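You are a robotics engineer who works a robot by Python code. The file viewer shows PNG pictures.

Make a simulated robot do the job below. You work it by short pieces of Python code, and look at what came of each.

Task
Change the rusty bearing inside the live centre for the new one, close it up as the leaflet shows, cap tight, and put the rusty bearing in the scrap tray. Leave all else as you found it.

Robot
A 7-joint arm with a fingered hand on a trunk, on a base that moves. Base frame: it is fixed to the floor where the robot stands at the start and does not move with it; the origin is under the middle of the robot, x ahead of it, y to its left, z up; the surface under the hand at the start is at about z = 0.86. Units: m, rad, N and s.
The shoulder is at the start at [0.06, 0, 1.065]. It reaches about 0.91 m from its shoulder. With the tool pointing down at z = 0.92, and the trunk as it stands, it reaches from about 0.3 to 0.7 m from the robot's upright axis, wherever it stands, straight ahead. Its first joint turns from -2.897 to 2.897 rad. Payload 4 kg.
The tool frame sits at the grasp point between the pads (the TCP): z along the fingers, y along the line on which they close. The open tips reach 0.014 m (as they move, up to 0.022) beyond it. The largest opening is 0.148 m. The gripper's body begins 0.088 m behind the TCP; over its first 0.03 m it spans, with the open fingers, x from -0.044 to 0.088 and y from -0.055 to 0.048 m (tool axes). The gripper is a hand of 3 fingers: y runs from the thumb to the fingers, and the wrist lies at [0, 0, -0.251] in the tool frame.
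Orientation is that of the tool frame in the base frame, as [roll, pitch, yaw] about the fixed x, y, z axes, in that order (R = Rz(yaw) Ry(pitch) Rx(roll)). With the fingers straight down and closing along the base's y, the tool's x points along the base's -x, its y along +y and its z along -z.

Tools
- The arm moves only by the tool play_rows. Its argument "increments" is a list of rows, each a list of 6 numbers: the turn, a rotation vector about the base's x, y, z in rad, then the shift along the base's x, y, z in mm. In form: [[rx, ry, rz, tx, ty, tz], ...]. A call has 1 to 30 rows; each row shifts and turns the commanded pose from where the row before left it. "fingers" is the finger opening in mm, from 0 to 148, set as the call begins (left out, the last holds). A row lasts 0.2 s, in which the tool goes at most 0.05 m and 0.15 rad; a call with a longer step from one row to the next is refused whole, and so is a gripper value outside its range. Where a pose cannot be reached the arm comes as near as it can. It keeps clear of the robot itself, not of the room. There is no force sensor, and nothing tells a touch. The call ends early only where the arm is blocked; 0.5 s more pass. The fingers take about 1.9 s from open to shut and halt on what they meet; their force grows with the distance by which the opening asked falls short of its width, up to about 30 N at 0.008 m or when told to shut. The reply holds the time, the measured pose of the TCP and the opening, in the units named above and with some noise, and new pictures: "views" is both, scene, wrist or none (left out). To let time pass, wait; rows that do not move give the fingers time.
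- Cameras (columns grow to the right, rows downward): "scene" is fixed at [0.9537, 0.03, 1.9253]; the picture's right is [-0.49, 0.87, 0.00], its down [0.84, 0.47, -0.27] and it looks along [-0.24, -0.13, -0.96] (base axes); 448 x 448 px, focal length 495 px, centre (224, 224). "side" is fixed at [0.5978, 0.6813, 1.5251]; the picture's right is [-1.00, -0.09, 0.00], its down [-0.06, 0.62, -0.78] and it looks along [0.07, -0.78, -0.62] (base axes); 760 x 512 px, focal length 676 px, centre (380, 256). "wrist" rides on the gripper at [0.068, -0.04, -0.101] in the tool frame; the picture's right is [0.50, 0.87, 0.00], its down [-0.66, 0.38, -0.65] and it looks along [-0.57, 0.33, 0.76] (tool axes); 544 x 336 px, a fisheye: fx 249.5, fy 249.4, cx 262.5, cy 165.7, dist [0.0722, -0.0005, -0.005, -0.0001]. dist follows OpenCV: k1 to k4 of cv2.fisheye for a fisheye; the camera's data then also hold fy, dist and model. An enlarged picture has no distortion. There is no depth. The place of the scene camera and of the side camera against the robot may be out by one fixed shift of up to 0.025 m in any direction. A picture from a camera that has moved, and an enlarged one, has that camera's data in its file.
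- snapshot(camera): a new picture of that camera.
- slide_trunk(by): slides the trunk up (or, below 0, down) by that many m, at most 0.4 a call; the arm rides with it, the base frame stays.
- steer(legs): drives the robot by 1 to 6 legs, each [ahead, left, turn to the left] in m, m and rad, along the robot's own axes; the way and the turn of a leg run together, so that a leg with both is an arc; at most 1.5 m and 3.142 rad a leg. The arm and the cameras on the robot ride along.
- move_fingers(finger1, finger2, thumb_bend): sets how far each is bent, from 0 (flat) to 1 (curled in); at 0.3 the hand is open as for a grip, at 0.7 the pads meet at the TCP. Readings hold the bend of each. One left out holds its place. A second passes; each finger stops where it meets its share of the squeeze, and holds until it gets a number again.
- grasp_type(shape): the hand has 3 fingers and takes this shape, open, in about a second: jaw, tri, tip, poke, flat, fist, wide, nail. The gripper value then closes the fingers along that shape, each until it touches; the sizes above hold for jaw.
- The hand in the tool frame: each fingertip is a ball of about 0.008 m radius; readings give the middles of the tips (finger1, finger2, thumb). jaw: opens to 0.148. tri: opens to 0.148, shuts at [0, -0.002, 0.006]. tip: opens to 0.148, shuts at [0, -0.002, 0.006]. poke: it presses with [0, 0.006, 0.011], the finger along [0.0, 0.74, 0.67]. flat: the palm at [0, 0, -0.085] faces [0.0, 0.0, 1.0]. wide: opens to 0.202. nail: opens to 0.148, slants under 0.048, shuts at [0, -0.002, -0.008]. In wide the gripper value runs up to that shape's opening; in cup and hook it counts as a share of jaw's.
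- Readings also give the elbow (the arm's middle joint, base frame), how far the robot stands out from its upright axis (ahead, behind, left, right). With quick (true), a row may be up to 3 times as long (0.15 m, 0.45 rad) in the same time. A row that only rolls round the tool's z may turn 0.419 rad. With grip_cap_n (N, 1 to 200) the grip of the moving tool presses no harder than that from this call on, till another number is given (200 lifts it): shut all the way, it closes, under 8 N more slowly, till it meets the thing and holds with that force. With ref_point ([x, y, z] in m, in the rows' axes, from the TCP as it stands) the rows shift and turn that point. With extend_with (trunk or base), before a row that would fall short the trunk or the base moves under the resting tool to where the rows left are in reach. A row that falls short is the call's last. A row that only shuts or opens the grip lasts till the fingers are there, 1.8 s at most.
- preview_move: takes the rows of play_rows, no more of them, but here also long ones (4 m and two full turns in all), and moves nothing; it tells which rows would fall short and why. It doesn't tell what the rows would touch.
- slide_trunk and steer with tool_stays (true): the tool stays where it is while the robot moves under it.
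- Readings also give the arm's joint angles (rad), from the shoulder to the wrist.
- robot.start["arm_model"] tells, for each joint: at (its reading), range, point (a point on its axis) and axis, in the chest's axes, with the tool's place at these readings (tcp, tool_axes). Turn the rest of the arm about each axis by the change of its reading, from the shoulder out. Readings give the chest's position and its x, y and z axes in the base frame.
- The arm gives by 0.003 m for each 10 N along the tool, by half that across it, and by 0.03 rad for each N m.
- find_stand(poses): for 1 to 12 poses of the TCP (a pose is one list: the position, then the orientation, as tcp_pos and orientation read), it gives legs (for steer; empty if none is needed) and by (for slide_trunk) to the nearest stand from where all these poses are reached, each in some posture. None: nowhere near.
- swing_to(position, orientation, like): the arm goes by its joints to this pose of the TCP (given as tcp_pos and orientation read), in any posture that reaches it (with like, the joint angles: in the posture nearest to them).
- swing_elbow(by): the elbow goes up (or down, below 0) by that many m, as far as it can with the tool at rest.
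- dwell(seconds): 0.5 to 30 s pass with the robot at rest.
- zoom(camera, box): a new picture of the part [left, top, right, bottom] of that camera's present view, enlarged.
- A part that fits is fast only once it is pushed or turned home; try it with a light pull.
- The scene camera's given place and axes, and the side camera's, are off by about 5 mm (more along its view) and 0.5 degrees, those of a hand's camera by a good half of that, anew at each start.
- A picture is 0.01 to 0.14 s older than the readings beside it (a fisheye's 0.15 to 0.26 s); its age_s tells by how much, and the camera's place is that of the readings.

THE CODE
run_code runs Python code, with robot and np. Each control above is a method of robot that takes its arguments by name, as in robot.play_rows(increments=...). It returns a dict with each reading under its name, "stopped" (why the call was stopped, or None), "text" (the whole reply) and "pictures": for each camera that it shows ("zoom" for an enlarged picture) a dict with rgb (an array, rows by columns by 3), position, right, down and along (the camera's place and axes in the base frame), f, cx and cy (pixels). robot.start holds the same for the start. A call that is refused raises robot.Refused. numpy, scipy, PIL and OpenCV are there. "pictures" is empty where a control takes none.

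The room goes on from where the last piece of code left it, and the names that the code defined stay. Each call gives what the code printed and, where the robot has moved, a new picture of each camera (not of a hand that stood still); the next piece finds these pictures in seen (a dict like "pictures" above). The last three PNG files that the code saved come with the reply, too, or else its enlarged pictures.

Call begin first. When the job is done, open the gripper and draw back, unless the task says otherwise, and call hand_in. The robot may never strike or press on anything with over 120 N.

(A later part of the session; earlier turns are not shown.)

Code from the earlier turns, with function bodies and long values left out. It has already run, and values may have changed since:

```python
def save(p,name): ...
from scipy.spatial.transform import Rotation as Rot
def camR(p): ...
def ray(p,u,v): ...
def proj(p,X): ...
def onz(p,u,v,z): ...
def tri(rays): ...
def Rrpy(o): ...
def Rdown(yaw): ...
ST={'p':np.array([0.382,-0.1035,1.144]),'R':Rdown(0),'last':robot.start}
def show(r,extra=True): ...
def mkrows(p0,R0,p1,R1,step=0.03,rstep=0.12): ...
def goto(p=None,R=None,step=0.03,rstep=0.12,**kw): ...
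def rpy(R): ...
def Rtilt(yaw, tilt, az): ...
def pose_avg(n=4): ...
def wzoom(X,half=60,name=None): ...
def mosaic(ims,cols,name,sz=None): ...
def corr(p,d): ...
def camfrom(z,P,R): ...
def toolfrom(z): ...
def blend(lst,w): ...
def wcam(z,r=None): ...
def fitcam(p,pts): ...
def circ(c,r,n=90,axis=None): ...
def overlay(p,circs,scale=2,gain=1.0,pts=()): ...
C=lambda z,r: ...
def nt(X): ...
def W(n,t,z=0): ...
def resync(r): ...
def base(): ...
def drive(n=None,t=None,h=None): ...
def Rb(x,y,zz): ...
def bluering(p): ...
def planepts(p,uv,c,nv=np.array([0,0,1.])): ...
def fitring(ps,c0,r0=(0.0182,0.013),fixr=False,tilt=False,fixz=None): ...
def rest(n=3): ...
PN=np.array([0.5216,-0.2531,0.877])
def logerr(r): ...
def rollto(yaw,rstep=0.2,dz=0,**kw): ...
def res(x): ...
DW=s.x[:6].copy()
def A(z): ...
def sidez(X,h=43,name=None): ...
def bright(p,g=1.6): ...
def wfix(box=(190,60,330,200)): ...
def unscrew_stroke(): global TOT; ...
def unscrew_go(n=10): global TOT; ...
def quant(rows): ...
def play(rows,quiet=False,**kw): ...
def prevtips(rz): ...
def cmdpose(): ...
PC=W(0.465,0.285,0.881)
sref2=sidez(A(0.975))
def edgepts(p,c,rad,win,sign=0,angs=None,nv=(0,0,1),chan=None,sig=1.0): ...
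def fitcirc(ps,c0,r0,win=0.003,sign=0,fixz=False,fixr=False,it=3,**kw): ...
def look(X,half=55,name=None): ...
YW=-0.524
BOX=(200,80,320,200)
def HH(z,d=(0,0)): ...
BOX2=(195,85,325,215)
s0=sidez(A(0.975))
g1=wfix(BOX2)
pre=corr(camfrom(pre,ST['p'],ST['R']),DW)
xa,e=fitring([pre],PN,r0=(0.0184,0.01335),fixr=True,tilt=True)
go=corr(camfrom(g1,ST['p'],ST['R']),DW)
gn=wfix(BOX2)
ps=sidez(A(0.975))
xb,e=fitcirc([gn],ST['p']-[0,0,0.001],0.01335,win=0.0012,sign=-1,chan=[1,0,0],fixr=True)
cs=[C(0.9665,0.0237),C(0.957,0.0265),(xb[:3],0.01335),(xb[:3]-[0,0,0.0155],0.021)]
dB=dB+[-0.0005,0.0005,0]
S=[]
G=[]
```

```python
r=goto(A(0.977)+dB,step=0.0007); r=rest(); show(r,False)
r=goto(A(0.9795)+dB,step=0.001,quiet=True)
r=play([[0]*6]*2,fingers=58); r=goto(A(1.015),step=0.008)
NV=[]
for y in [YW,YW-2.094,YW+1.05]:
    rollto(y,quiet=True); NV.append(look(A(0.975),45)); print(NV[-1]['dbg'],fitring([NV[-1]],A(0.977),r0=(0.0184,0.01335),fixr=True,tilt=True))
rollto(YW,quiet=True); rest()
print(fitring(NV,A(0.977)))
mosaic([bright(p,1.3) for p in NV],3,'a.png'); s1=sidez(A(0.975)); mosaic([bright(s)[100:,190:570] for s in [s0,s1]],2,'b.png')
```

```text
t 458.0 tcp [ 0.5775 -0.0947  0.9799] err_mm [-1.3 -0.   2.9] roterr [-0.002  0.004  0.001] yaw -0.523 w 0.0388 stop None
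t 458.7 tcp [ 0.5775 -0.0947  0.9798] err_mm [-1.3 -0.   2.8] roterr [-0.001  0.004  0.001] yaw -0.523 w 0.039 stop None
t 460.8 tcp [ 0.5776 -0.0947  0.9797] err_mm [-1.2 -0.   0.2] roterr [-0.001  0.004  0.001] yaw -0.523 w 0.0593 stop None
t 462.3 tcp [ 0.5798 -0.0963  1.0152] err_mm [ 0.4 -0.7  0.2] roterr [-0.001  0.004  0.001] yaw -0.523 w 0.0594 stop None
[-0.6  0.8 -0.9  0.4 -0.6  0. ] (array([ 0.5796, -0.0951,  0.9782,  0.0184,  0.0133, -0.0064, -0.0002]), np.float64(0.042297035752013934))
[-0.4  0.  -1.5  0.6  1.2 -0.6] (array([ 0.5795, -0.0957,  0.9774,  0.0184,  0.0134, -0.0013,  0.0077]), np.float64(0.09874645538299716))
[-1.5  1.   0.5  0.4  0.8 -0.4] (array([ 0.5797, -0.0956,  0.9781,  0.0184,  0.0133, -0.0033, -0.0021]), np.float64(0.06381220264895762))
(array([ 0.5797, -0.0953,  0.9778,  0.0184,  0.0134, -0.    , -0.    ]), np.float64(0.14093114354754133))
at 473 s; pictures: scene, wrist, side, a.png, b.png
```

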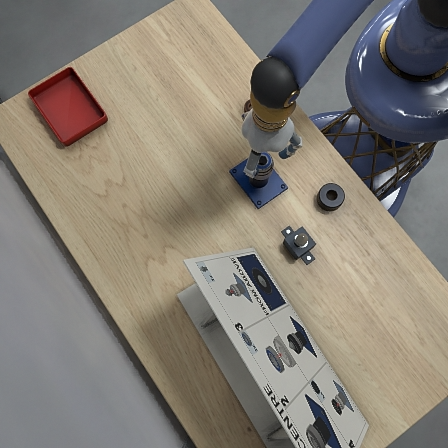

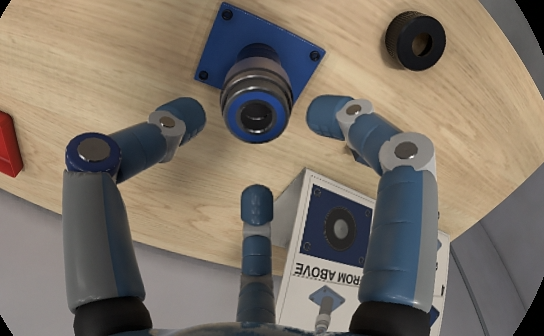

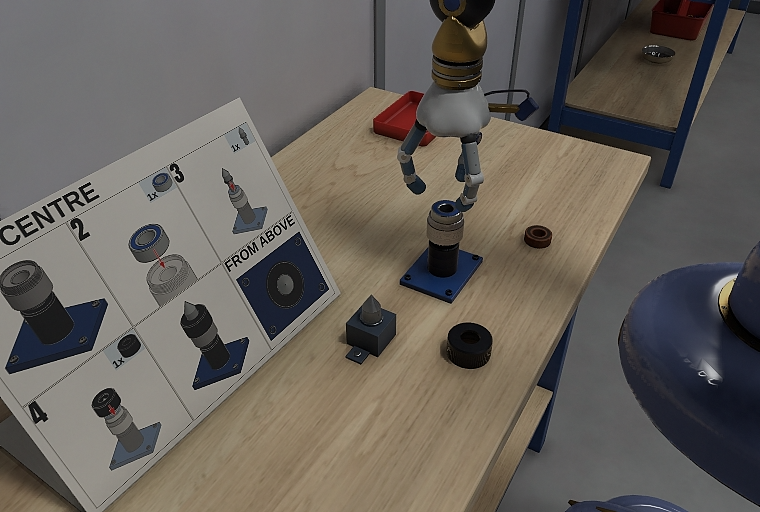

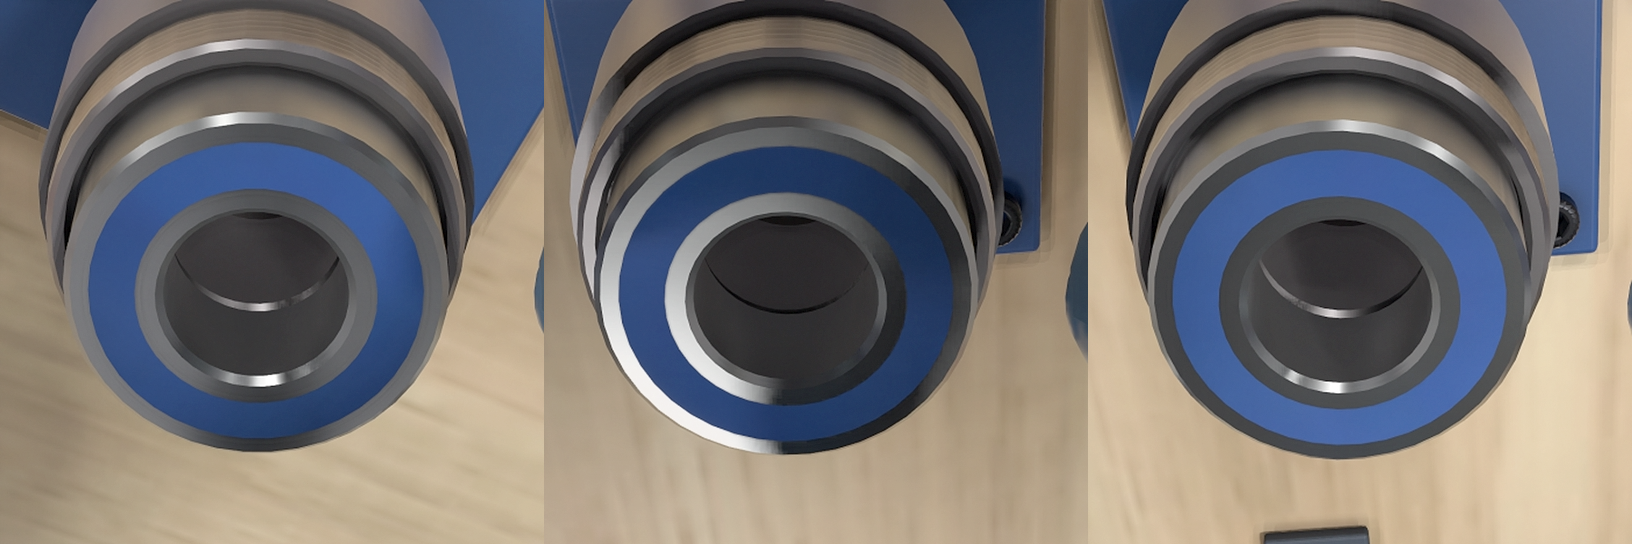

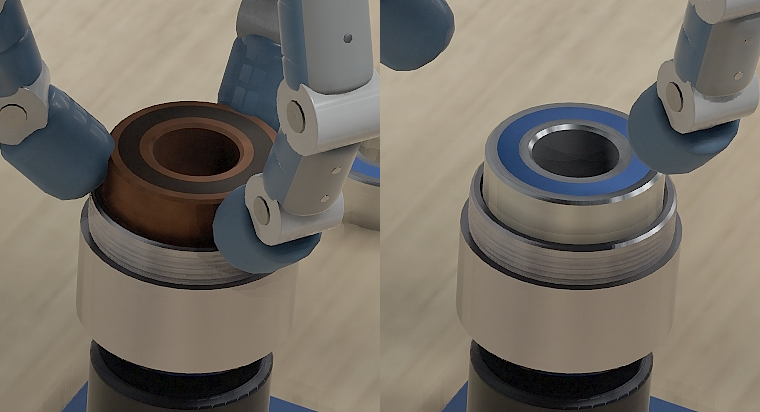

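```python
r=goto(A(1.04),step=0.015,quiet=True); r=goto(HH(1.04),step=0.025,fingers=48,quiet=True); r=goto(HH(0.96),step=0.015)
PV=[]
for y in [YW-1.6,YW]:
    rollto(y,quiet=True); PV.append(look(HH(0.915),45)); print(PV[-1]['dbg'])
cs=[(HH(0.9216),0.012),(HH(0.9026),0.015)]
mosaic([overlay(p,cs,1,1.3,pts=[HH(0.942)]) for p in PV],2,'a.png')
```

```text
t 477.2 tcp [0.6694 0.0494 0.9584] err_mm [ 0.6 -0.9 -1.6] roterr [0.002 0.001 0.004] yaw -0.52 w 0.049 stop None
[ 0.8 -1.4 -1.2  0.4 -1.1  0.7]
[-1.2  0.5 -0.4  0.6 -0.6  0.4]
at 483 s; pictures: scene, wrist, side, a.png
```

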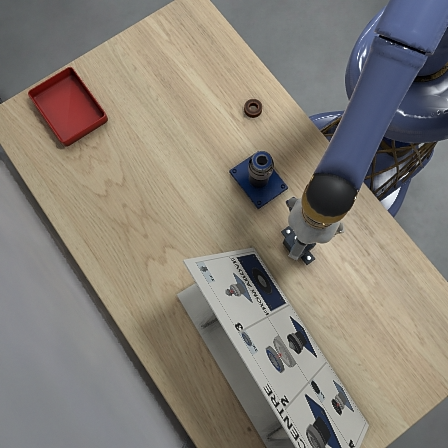

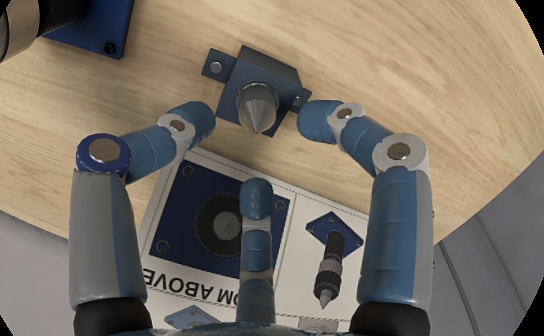

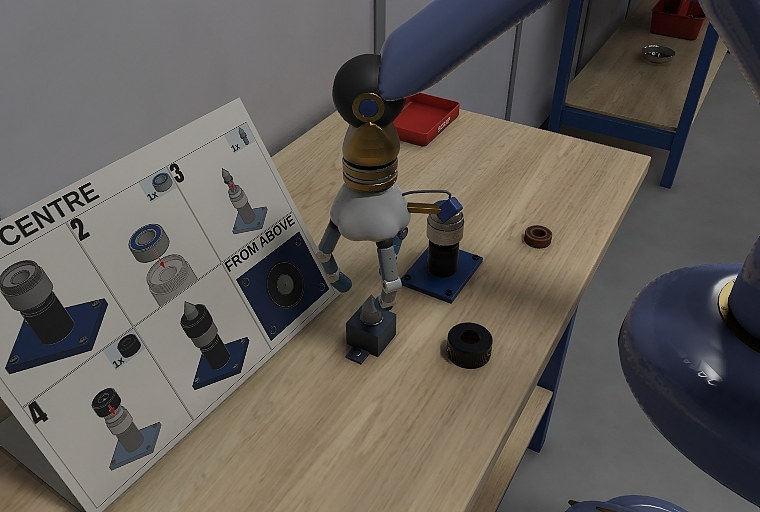

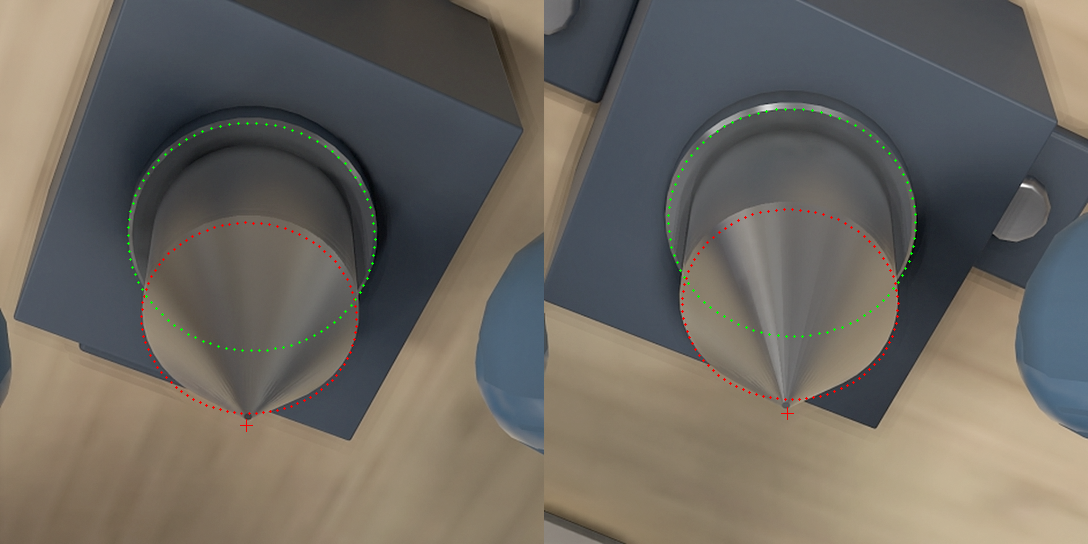

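```python
r=goto(HH(0.935,(0,0.0003)),step=0.008,quiet=True); r=goto(HH(0.919,(0,0.0003)),step=0.004)
r=play([[0]*6]*2,fingers=0,grip_cap_n=22); print(r['fingertips'])
ga=wfix(BOX)
r=goto(ST['p']+[0,0,0.045],step=0.003); gb=wfix(BOX)
r=goto([ST['p'][0],ST['p'][1],1.065],step=0.02,quiet=True); r=goto(A(1.065),step=0.02,quiet=True); r=goto(A(1.045),step=0.008,quiet=True); r=goto(A(1.0365),step=0.003)
gc=wfix(BOX); mosaic([bright(s,1.3) for s in (ga,gb,gc)],3,'c.png')
pw=look(A(0.983),30); print(pw['dbg']); ps=sidez(A(0.995),h=43)
AB=np.array([0.5796,-0.0954])
def B(z,d=(0,0)): return np.array([AB[0]+d[0],AB[1]+d[1],z])
cs=[(B(0.9778),0.01335),(B(0.983),0.01),(B(1.01),0.01)]
save(overlay(pw,cs,2,1.4),'a.png'); save(overlay(ps,cs,3,1.6)[300:1250,800:1500],'b.png')
```

```text
t 485.0 tcp [0.6684 0.0504 0.9194] err_mm [-0.4 -0.2  0.4] roterr [ 0.003 -0.003 -0.001] yaw -0.525 w 0.049 stop None
t 486.9 tcp [0.6686 0.0509 0.9178] err_mm [-0.2  0.3 -1.2] roterr [ 0.003 -0.003 -0.001] yaw -0.525 w 0.0202 stop None
[[0.0147, 0.0091, 0.0055], [-0.0149, 0.0075, 0.0052], [0.0001, -0.0168, 0.0057]]
t 491.1 tcp [0.6693 0.0506 0.9645] err_mm [ 0.5 -0.   0.5] roterr [ 0.003 -0.003 -0.001] yaw -0.525 w 0.0198 stop None
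t 497.9 tcp [ 0.5788 -0.095   1.0349] err_mm [-0.6  0.6 -1.6] roterr [-0.003  0.003 -0.002] yaw -0.526 w 0.0193 stop None
[-0.5  0.5 -0.1 -0.5  0.6 -1.5]
at 500 s; pictures: scene, wrist, side, c.png, a.png, b.png
```

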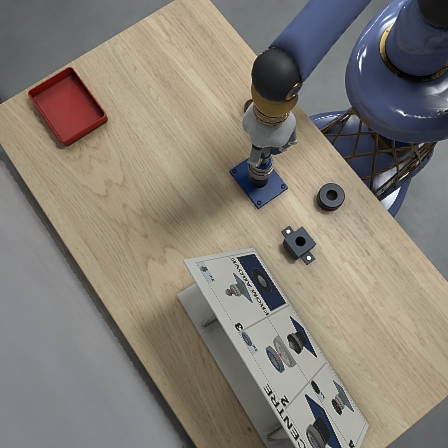

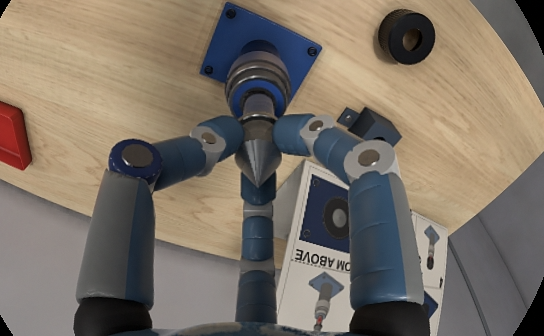

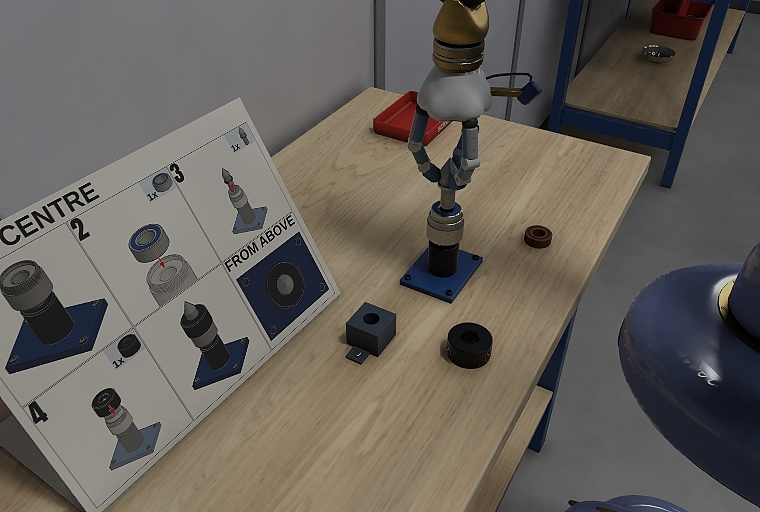

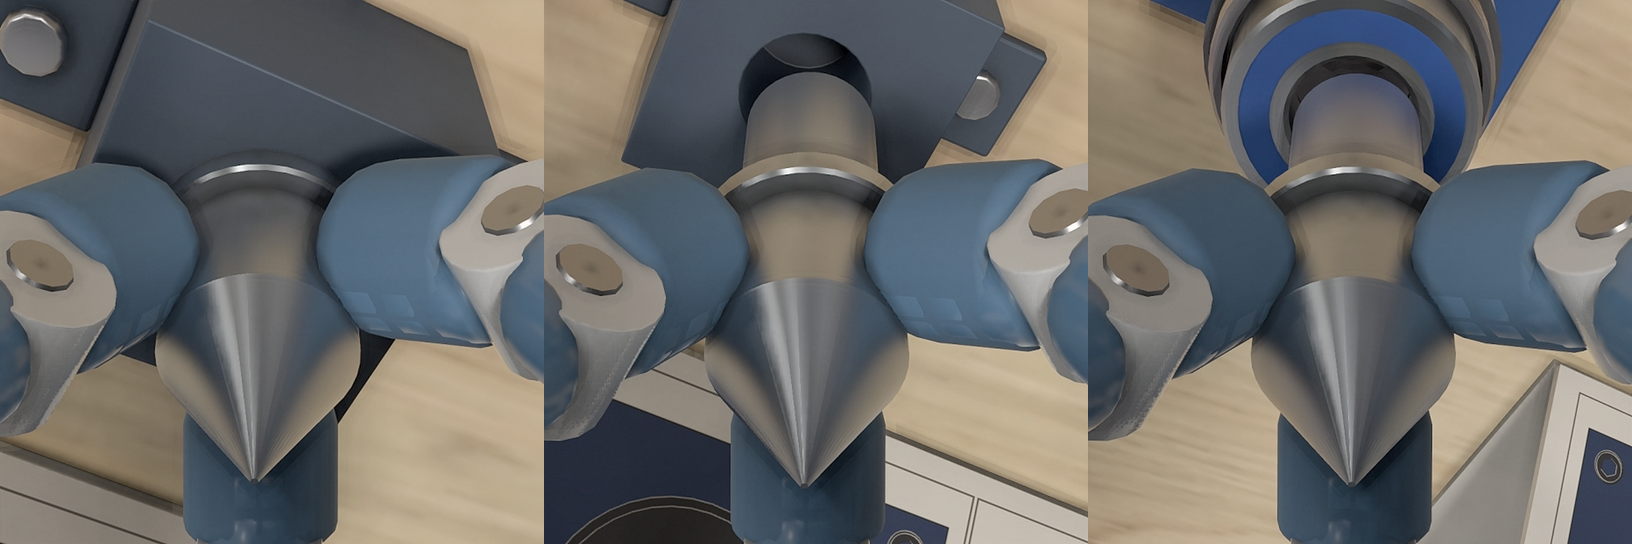

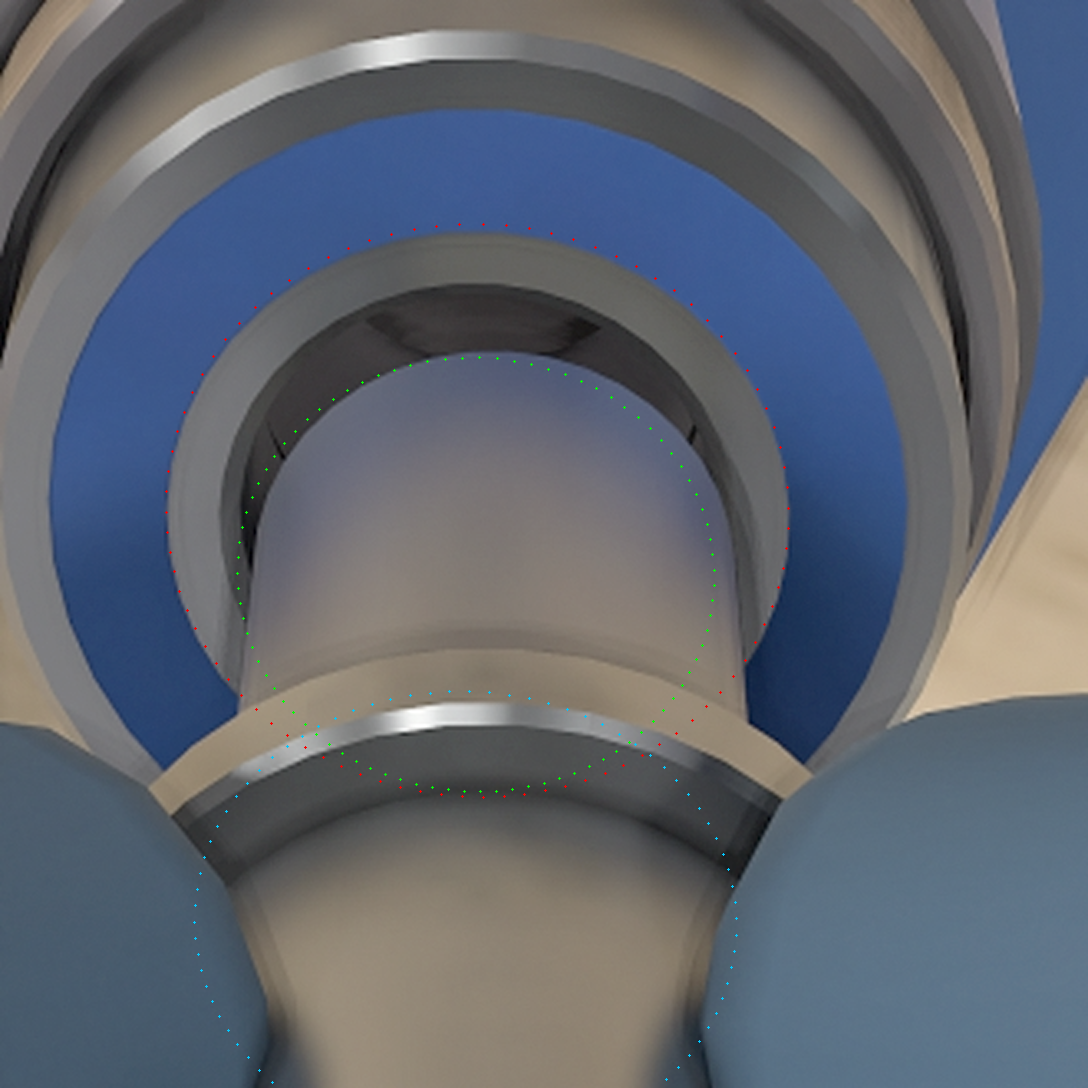

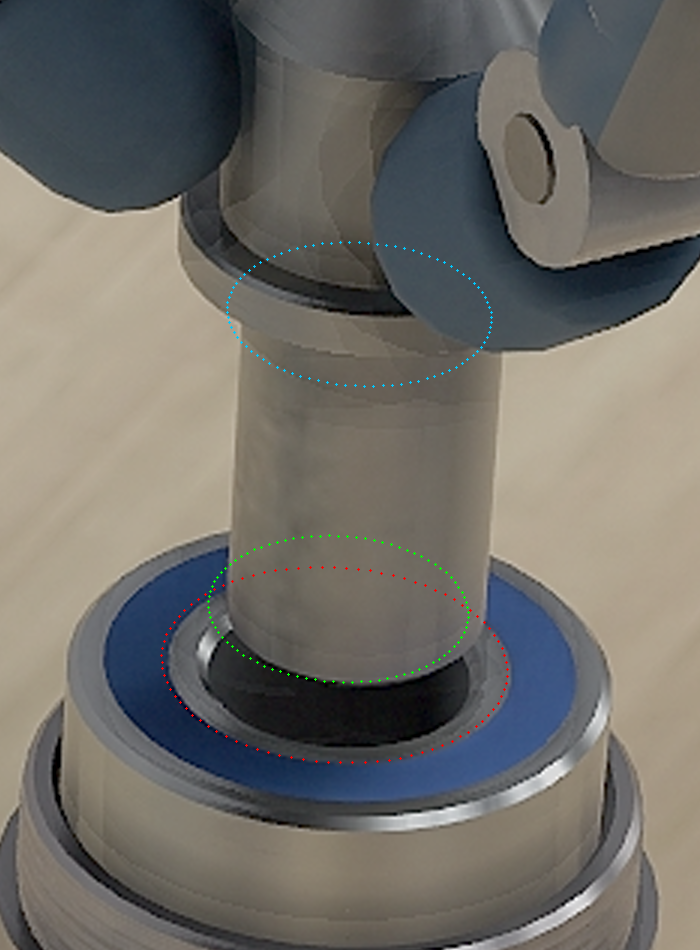

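```python
RP=Rot.from_rotvec([0,-0.018,0]).as_matrix()@ST['R']
dP=np.array([0.0003,-0.0007,0])
r=goto(A(1.0335)+dP,RP,step=0.001,rstep=0.006)
pw=look(A(0.983),30); print(pw['dbg']); ps=sidez(A(0.995),h=43)
cs=[(B(0.9778),0.01335),(B(0.980),0.01),(B(1.005),0.01)]
save(overlay(pw,cs,2,1.4),'a.png'); save(overlay(ps,cs,3,1.6)[300:1250,800:1500],'b.png')
```

```text
t 501.4 tcp [ 0.5794 -0.0956  1.0333] err_mm [-0.3  0.7 -0.2] roterr [-0.     0.001 -0.001] yaw -0.525 w 0.0194 stop None
[-0.   1.8 -0.8  0.   0.5 -0.3]
at 502 s; pictures: scene, wrist, side, a.png, b.png
```

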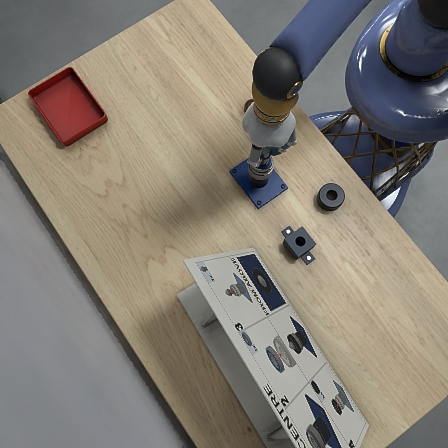

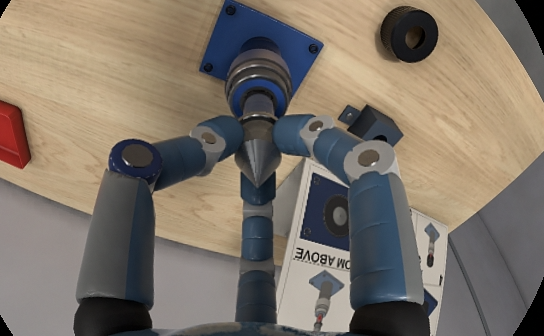

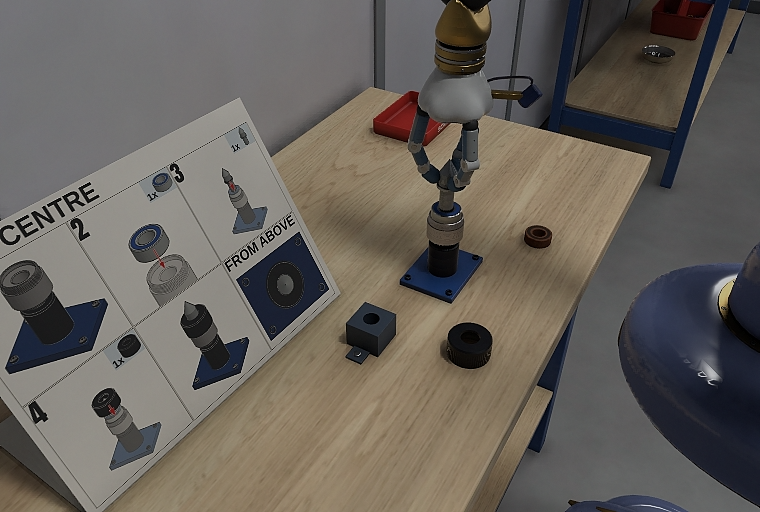

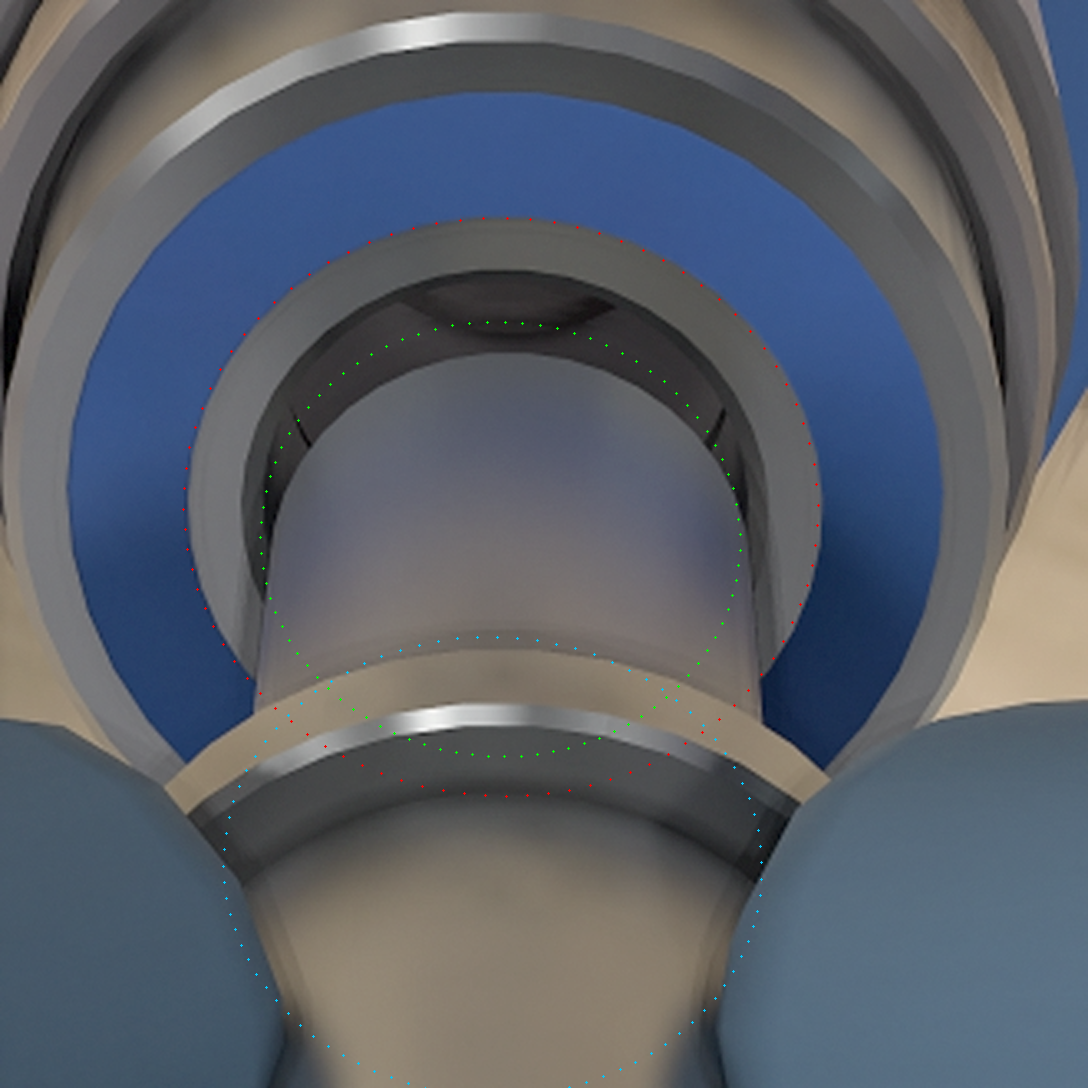

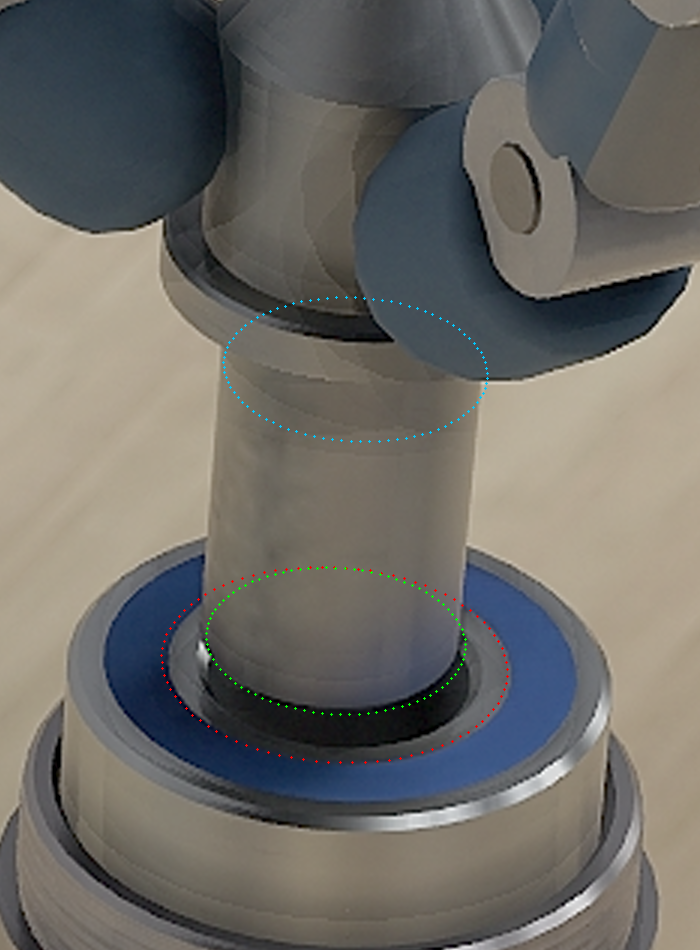

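```python
dP=dP+[-0.0005,-0.0002,0]
r=goto(A(1.033)+dP,quiet=True)
S=[];G=[]
for z in [1.029,1.024,1.017]:
    r=goto(A(z)+dP,step=0.0008,quiet=True); g=wfix(BOX); r=ST['last']; show(r,False); G.append(g); S.append(sidez(A(0.99)))
    if r['tcp_pos'][2]-z>0.0025: break
mosaic([bright(s,1.3) for s in G],3,'a.png'); mosaic([bright(s)[:,190:570] for s in S],3,'b.png')
```

```text
t 505.8 tcp [ 0.5808 -0.0968  1.0289] err_mm [ 1.6 -0.3 -0.1] roterr [-0.001  0.003 -0.001] yaw -0.525 w 0.0193 stop None
t 508.8 tcp [ 0.5797 -0.0965  1.0236] err_mm [ 0.5 -0.  -0.4] roterr [-0.002  0.003  0.   ] yaw -0.524 w 0.0187 stop None
t 512.2 tcp [ 0.5795 -0.0961  1.0181] err_mm [0.3 0.4 1.1] roterr [-0.002  0.003  0.   ] yaw -0.524 w 0.0187 stop None
at 512 s; pictures: scene, wrist, side, a.png, b.png
```

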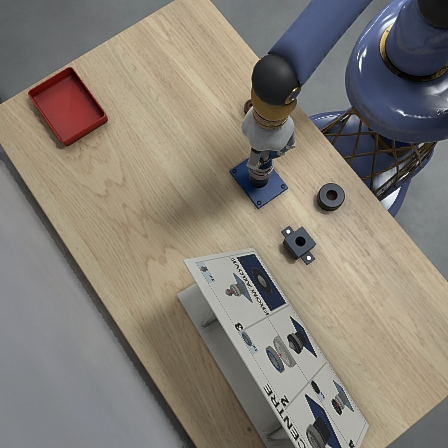

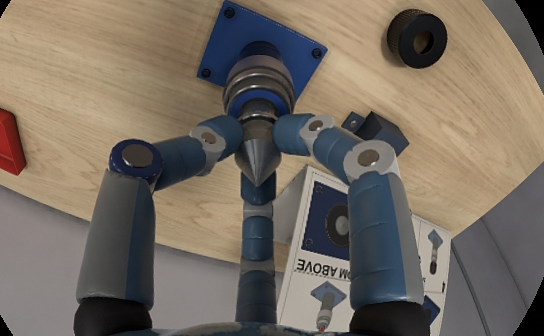

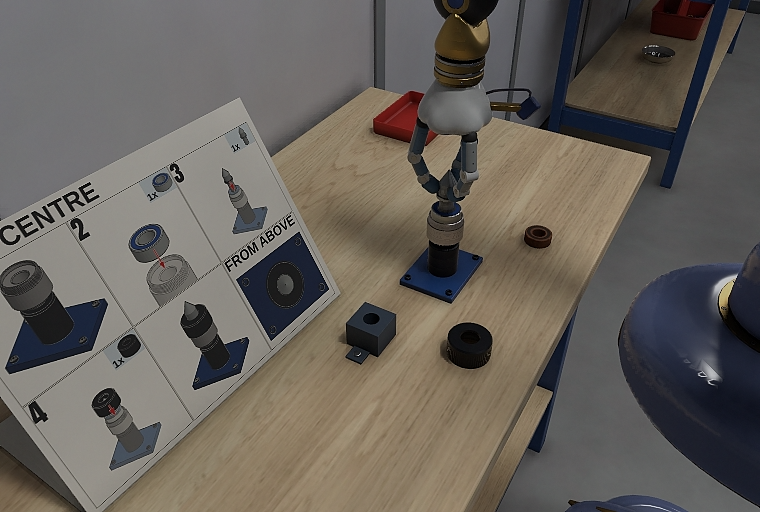

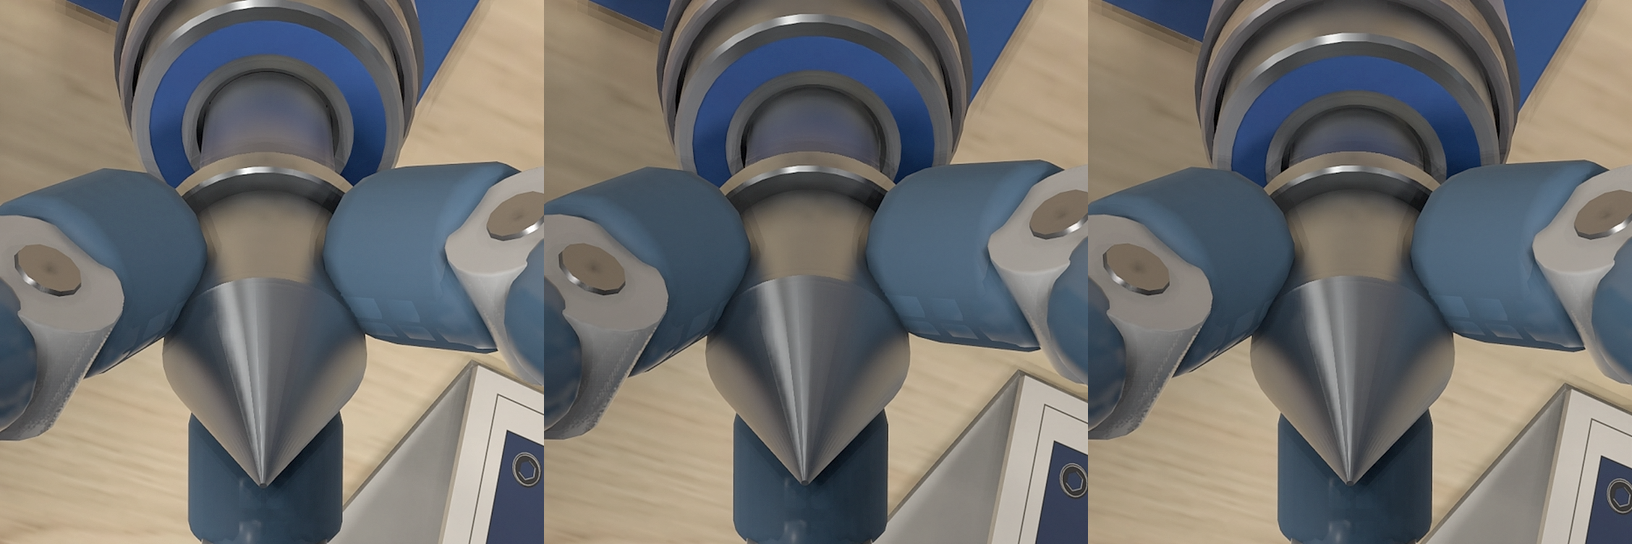

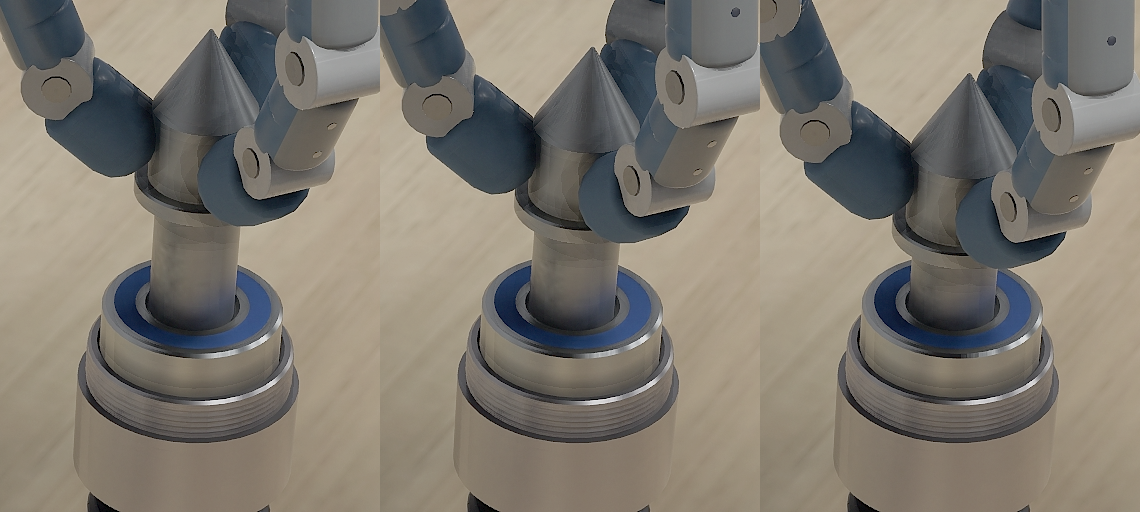

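```python
S=[];G=[]
for z in [1.011,1.002,0.9955]:
    r=goto(A(z)+dP,step=0.001,quiet=True); g=wfix(BOX); r=ST['last']; show(r,False); G.append(g); S.append(sidez(A(0.99)))
    if r['tcp_pos'][2]-z>0.0025: break
mosaic([bright(s,1.3) for s in G],3,'a.png'); mosaic([bright(s)[:,190:570] for s in S],3,'b.png')
```

```text
t 515.0 tcp [ 0.5791 -0.0961  1.0114] err_mm [-0.1  0.4  0.4] roterr [0.    0.003 0.001] yaw -0.523 w 0.0187 stop None
t 518.4 tcp [ 0.5795 -0.0949  1.0019] err_mm [ 0.3  1.6 -0.1] roterr [-0.002  0.001  0.   ] yaw -0.524 w 0.0187 stop None
t 521.4 tcp [ 0.5791 -0.0977  0.9973] err_mm [-0.1 -1.2  1.8] roterr [-0.001  0.003  0.001] yaw -0.523 w 0.0197 stop None
at 521 s; pictures: scene, wrist, side, a.png, b.png
```

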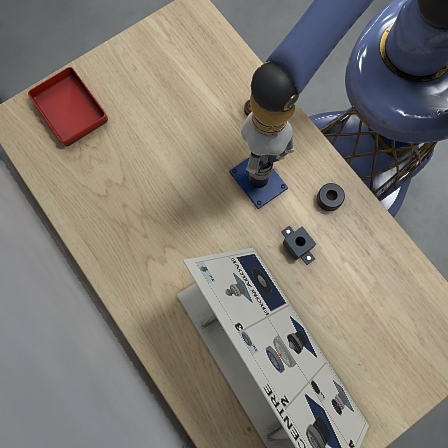

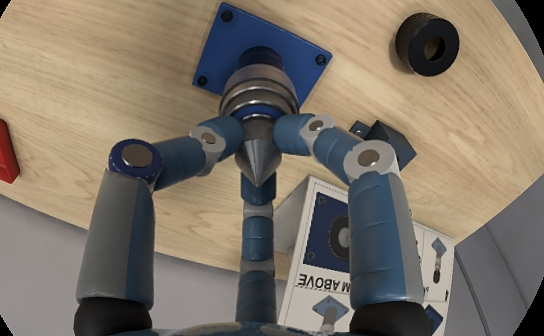

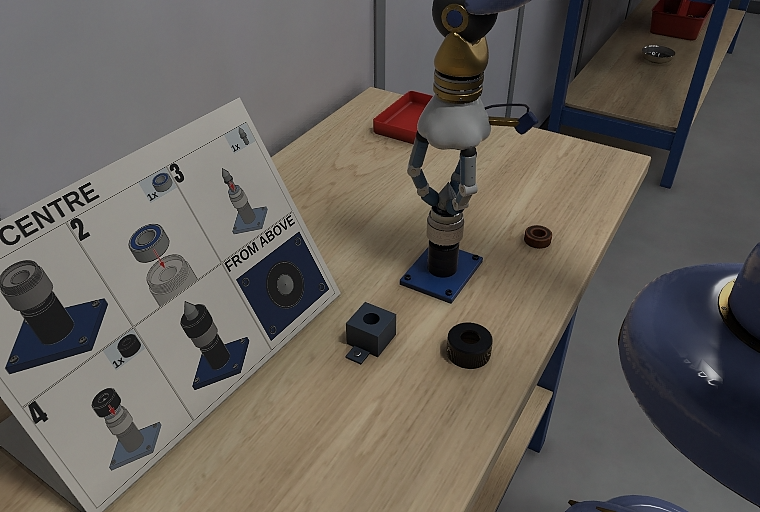

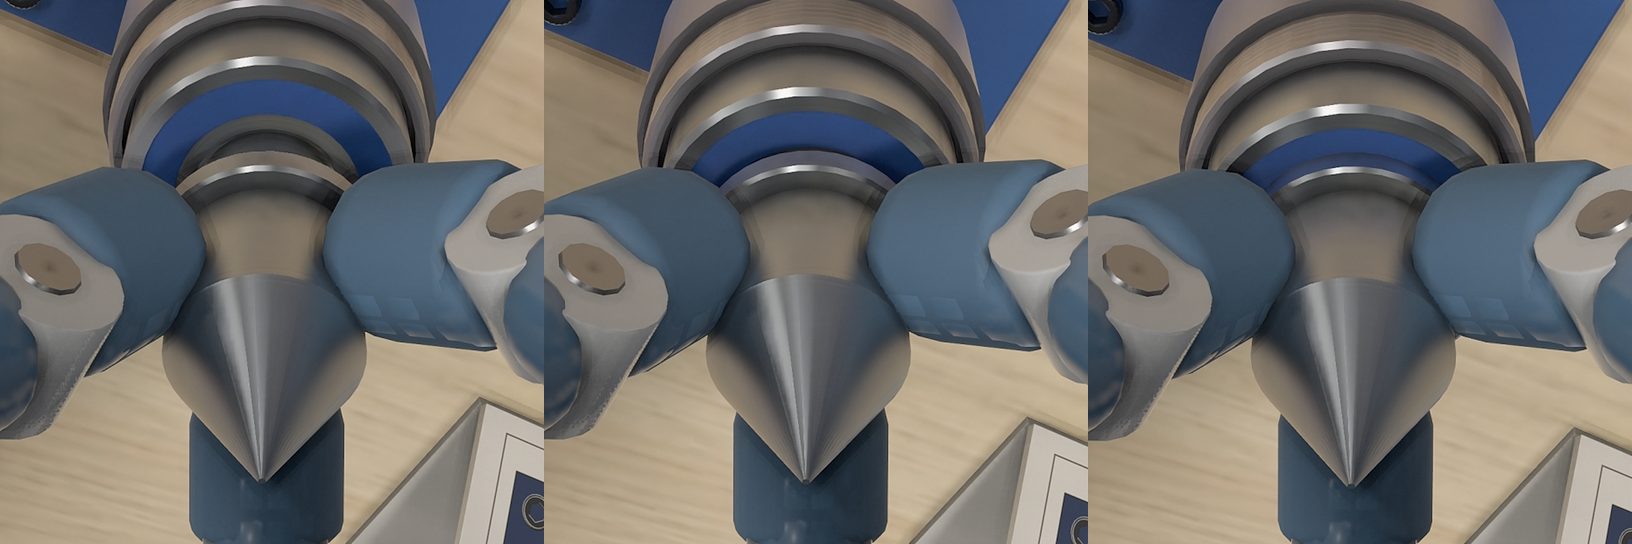

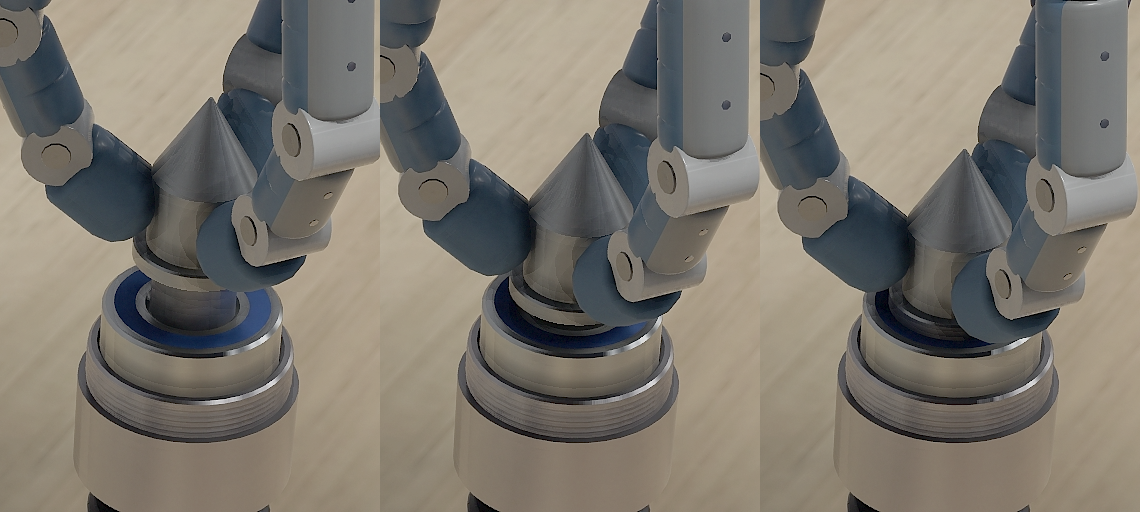

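```python
r=goto(A(0.9975)+dP,step=0.001,quiet=True)
r=play([[0]*6]*2,fingers=50); r=goto(A(1.06),Rdown(YW),step=0.01); rest()
s_pt=sidez(A(0.975)); mosaic([bright(s)[:,190:570] for s in [sref2,s_pt]],2,'b.png')
r=goto([PC[0],PC[1],1.06],step=0.025,fingers=84,quiet=True); r=goto([PC[0],PC[1],0.925],step=0.02)
CV=[]
for y in [0.5,YW]:
    rollto(y,quiet=True); CV.append(look([PC[0],PC[1],0.885],55)); print(CV[-1]['dbg'])
xc,e=fitcirc(CV,[PC[0],PC[1],0.889],0.0127,win=0.002,sign=0); print(xc,e,PC)
mosaic([overlay(p,[(xc[:3],xc[3]),(xc[:3],0.027),(xc[:3]-[0,0,0.002],0.029),([xc[0],xc[1],0.86],0.029)],1,1.8) for p in CV],2,'a.png')
```

```text
t 523.8 tcp [ 0.5791 -0.0976  0.9975] err_mm [-0.1 -1.1 -0. ] roterr [-0.002  0.002  0.001] yaw -0.523 w 0.0499 stop None
t 525.8 tcp [ 0.5803 -0.0975  1.0598] err_mm [ 0.9 -1.9 -0.2] roterr [ 0.003  0.005 -0.001] yaw -0.525 w 0.0499 stop None
t 530.4 tcp [0.5417 0.0612 0.9245] err_mm [-0.1 -1.  -0.5] roterr [ 0.002  0.001 -0.001] yaw -0.525 w 0.0832 stop None
[-1.7 -0.2 -0.5 -0.1  0.2 -0.6]
[-0.4  1.2 -1.  -1.  -1.2  0.3]
[0.5413 0.0625 0.8887 0.0121] 0.20059031665896424 [0.5418 0.0622 0.881 ]
at 535 s; pictures: scene, wrist, side, b.png, a.png
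```

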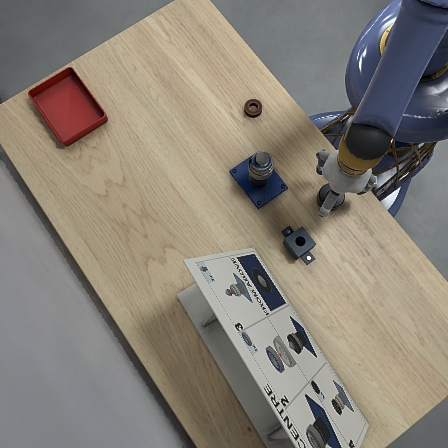

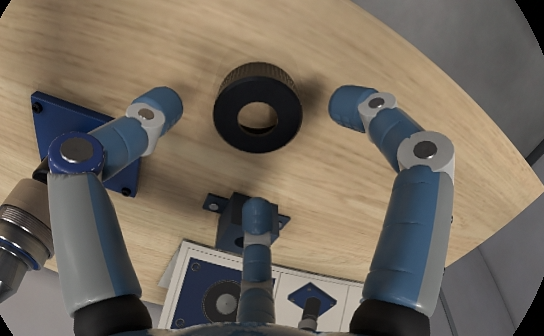

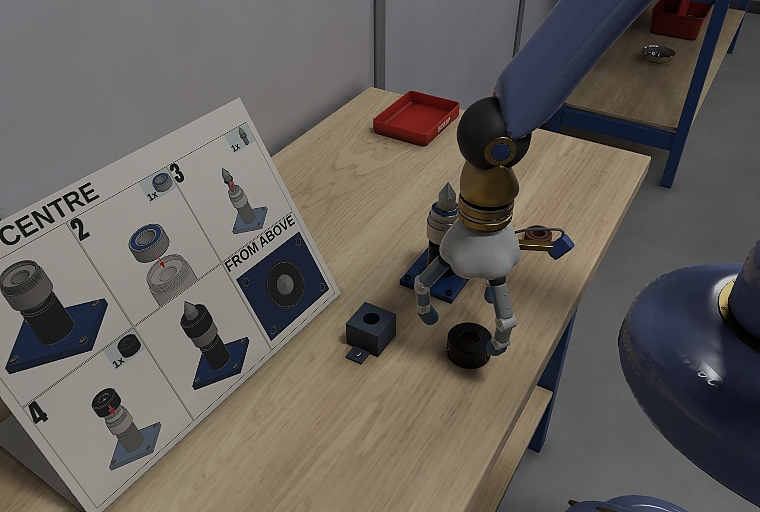

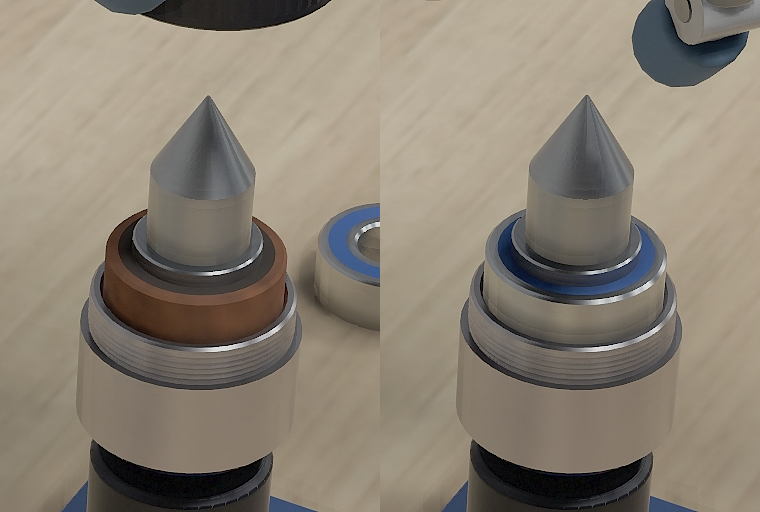

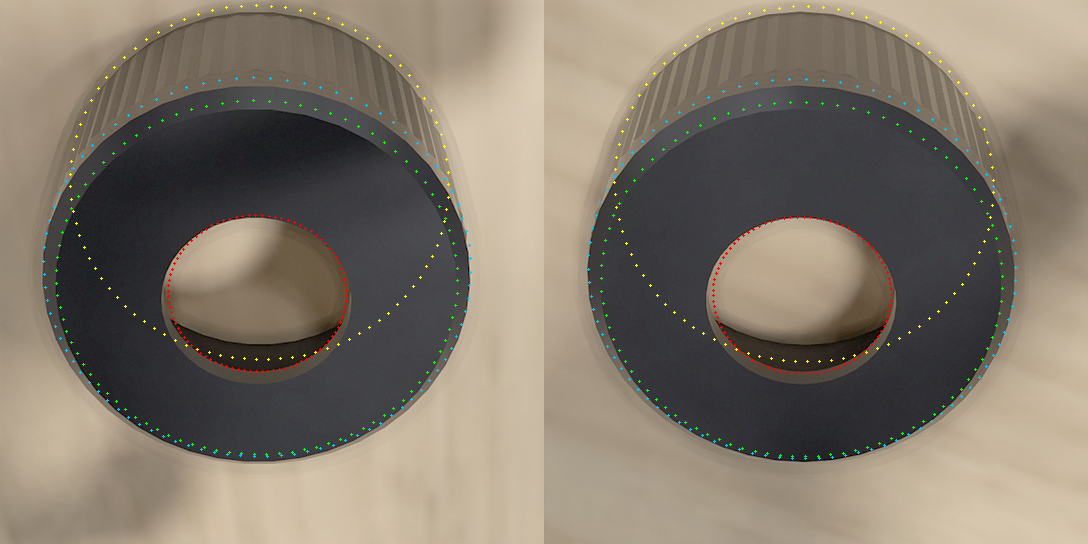

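```python
r=goto([0.5413,0.0623,0.90],step=0.01,quiet=True); r=goto([0.5413,0.0623,0.882],step=0.004)
r=play([[0]*6]*2,fingers=0,grip_cap_n=22); print(r['fingertips'])
r=goto(ST['p']+[0,0,0.012],step=0.003,quiet=True); r=goto([ST['p'][0],ST['p'][1],1.07],step=0.02,quiet=True); r=goto(A(1.07),step=0.02,quiet=True); r=goto(A(1.04),step=0.006)
pw=wfix((185,60,335,210)); ps=sidez(A(1.0))
zt=1.04-0.022+0.0305
cs=[C(zt,0.0127),C(zt,0.027),C(zt-0.002,0.029),C(1.04-0.022,0.029),C(0.957,0.0265)]
save(overlay(pw,cs,2,1.8),'a.png'); save(overlay(ps,cs,2,1.8)[:,350:1150],'b.png')
```

```text
t 537.1 tcp [0.541  0.0627 0.8824] err_mm [-0.3  0.4  0.4] roterr [0.001 0.002 0.003] yaw -0.521 w 0.0832 stop None
t 539.0 tcp [0.541  0.0627 0.8819] err_mm [-0.3  0.4 -0.1] roterr [0.001 0.001 0.003] yaw -0.521 w 0.0518 stop None
[[0.0279, 0.0167, 0.0058], [-0.0287, 0.0171, 0.0055], [-0.0011, -0.0319, 0.0055]]
t 546.2 tcp [ 0.5794 -0.0941  1.0397] err_mm [-0.   1.5 -0.3] roterr [0.001 0.002 0.003] yaw -0.521 w 0.0516 stop None
at 547 s; pictures: scene, wrist, side, a.png, b.png
```

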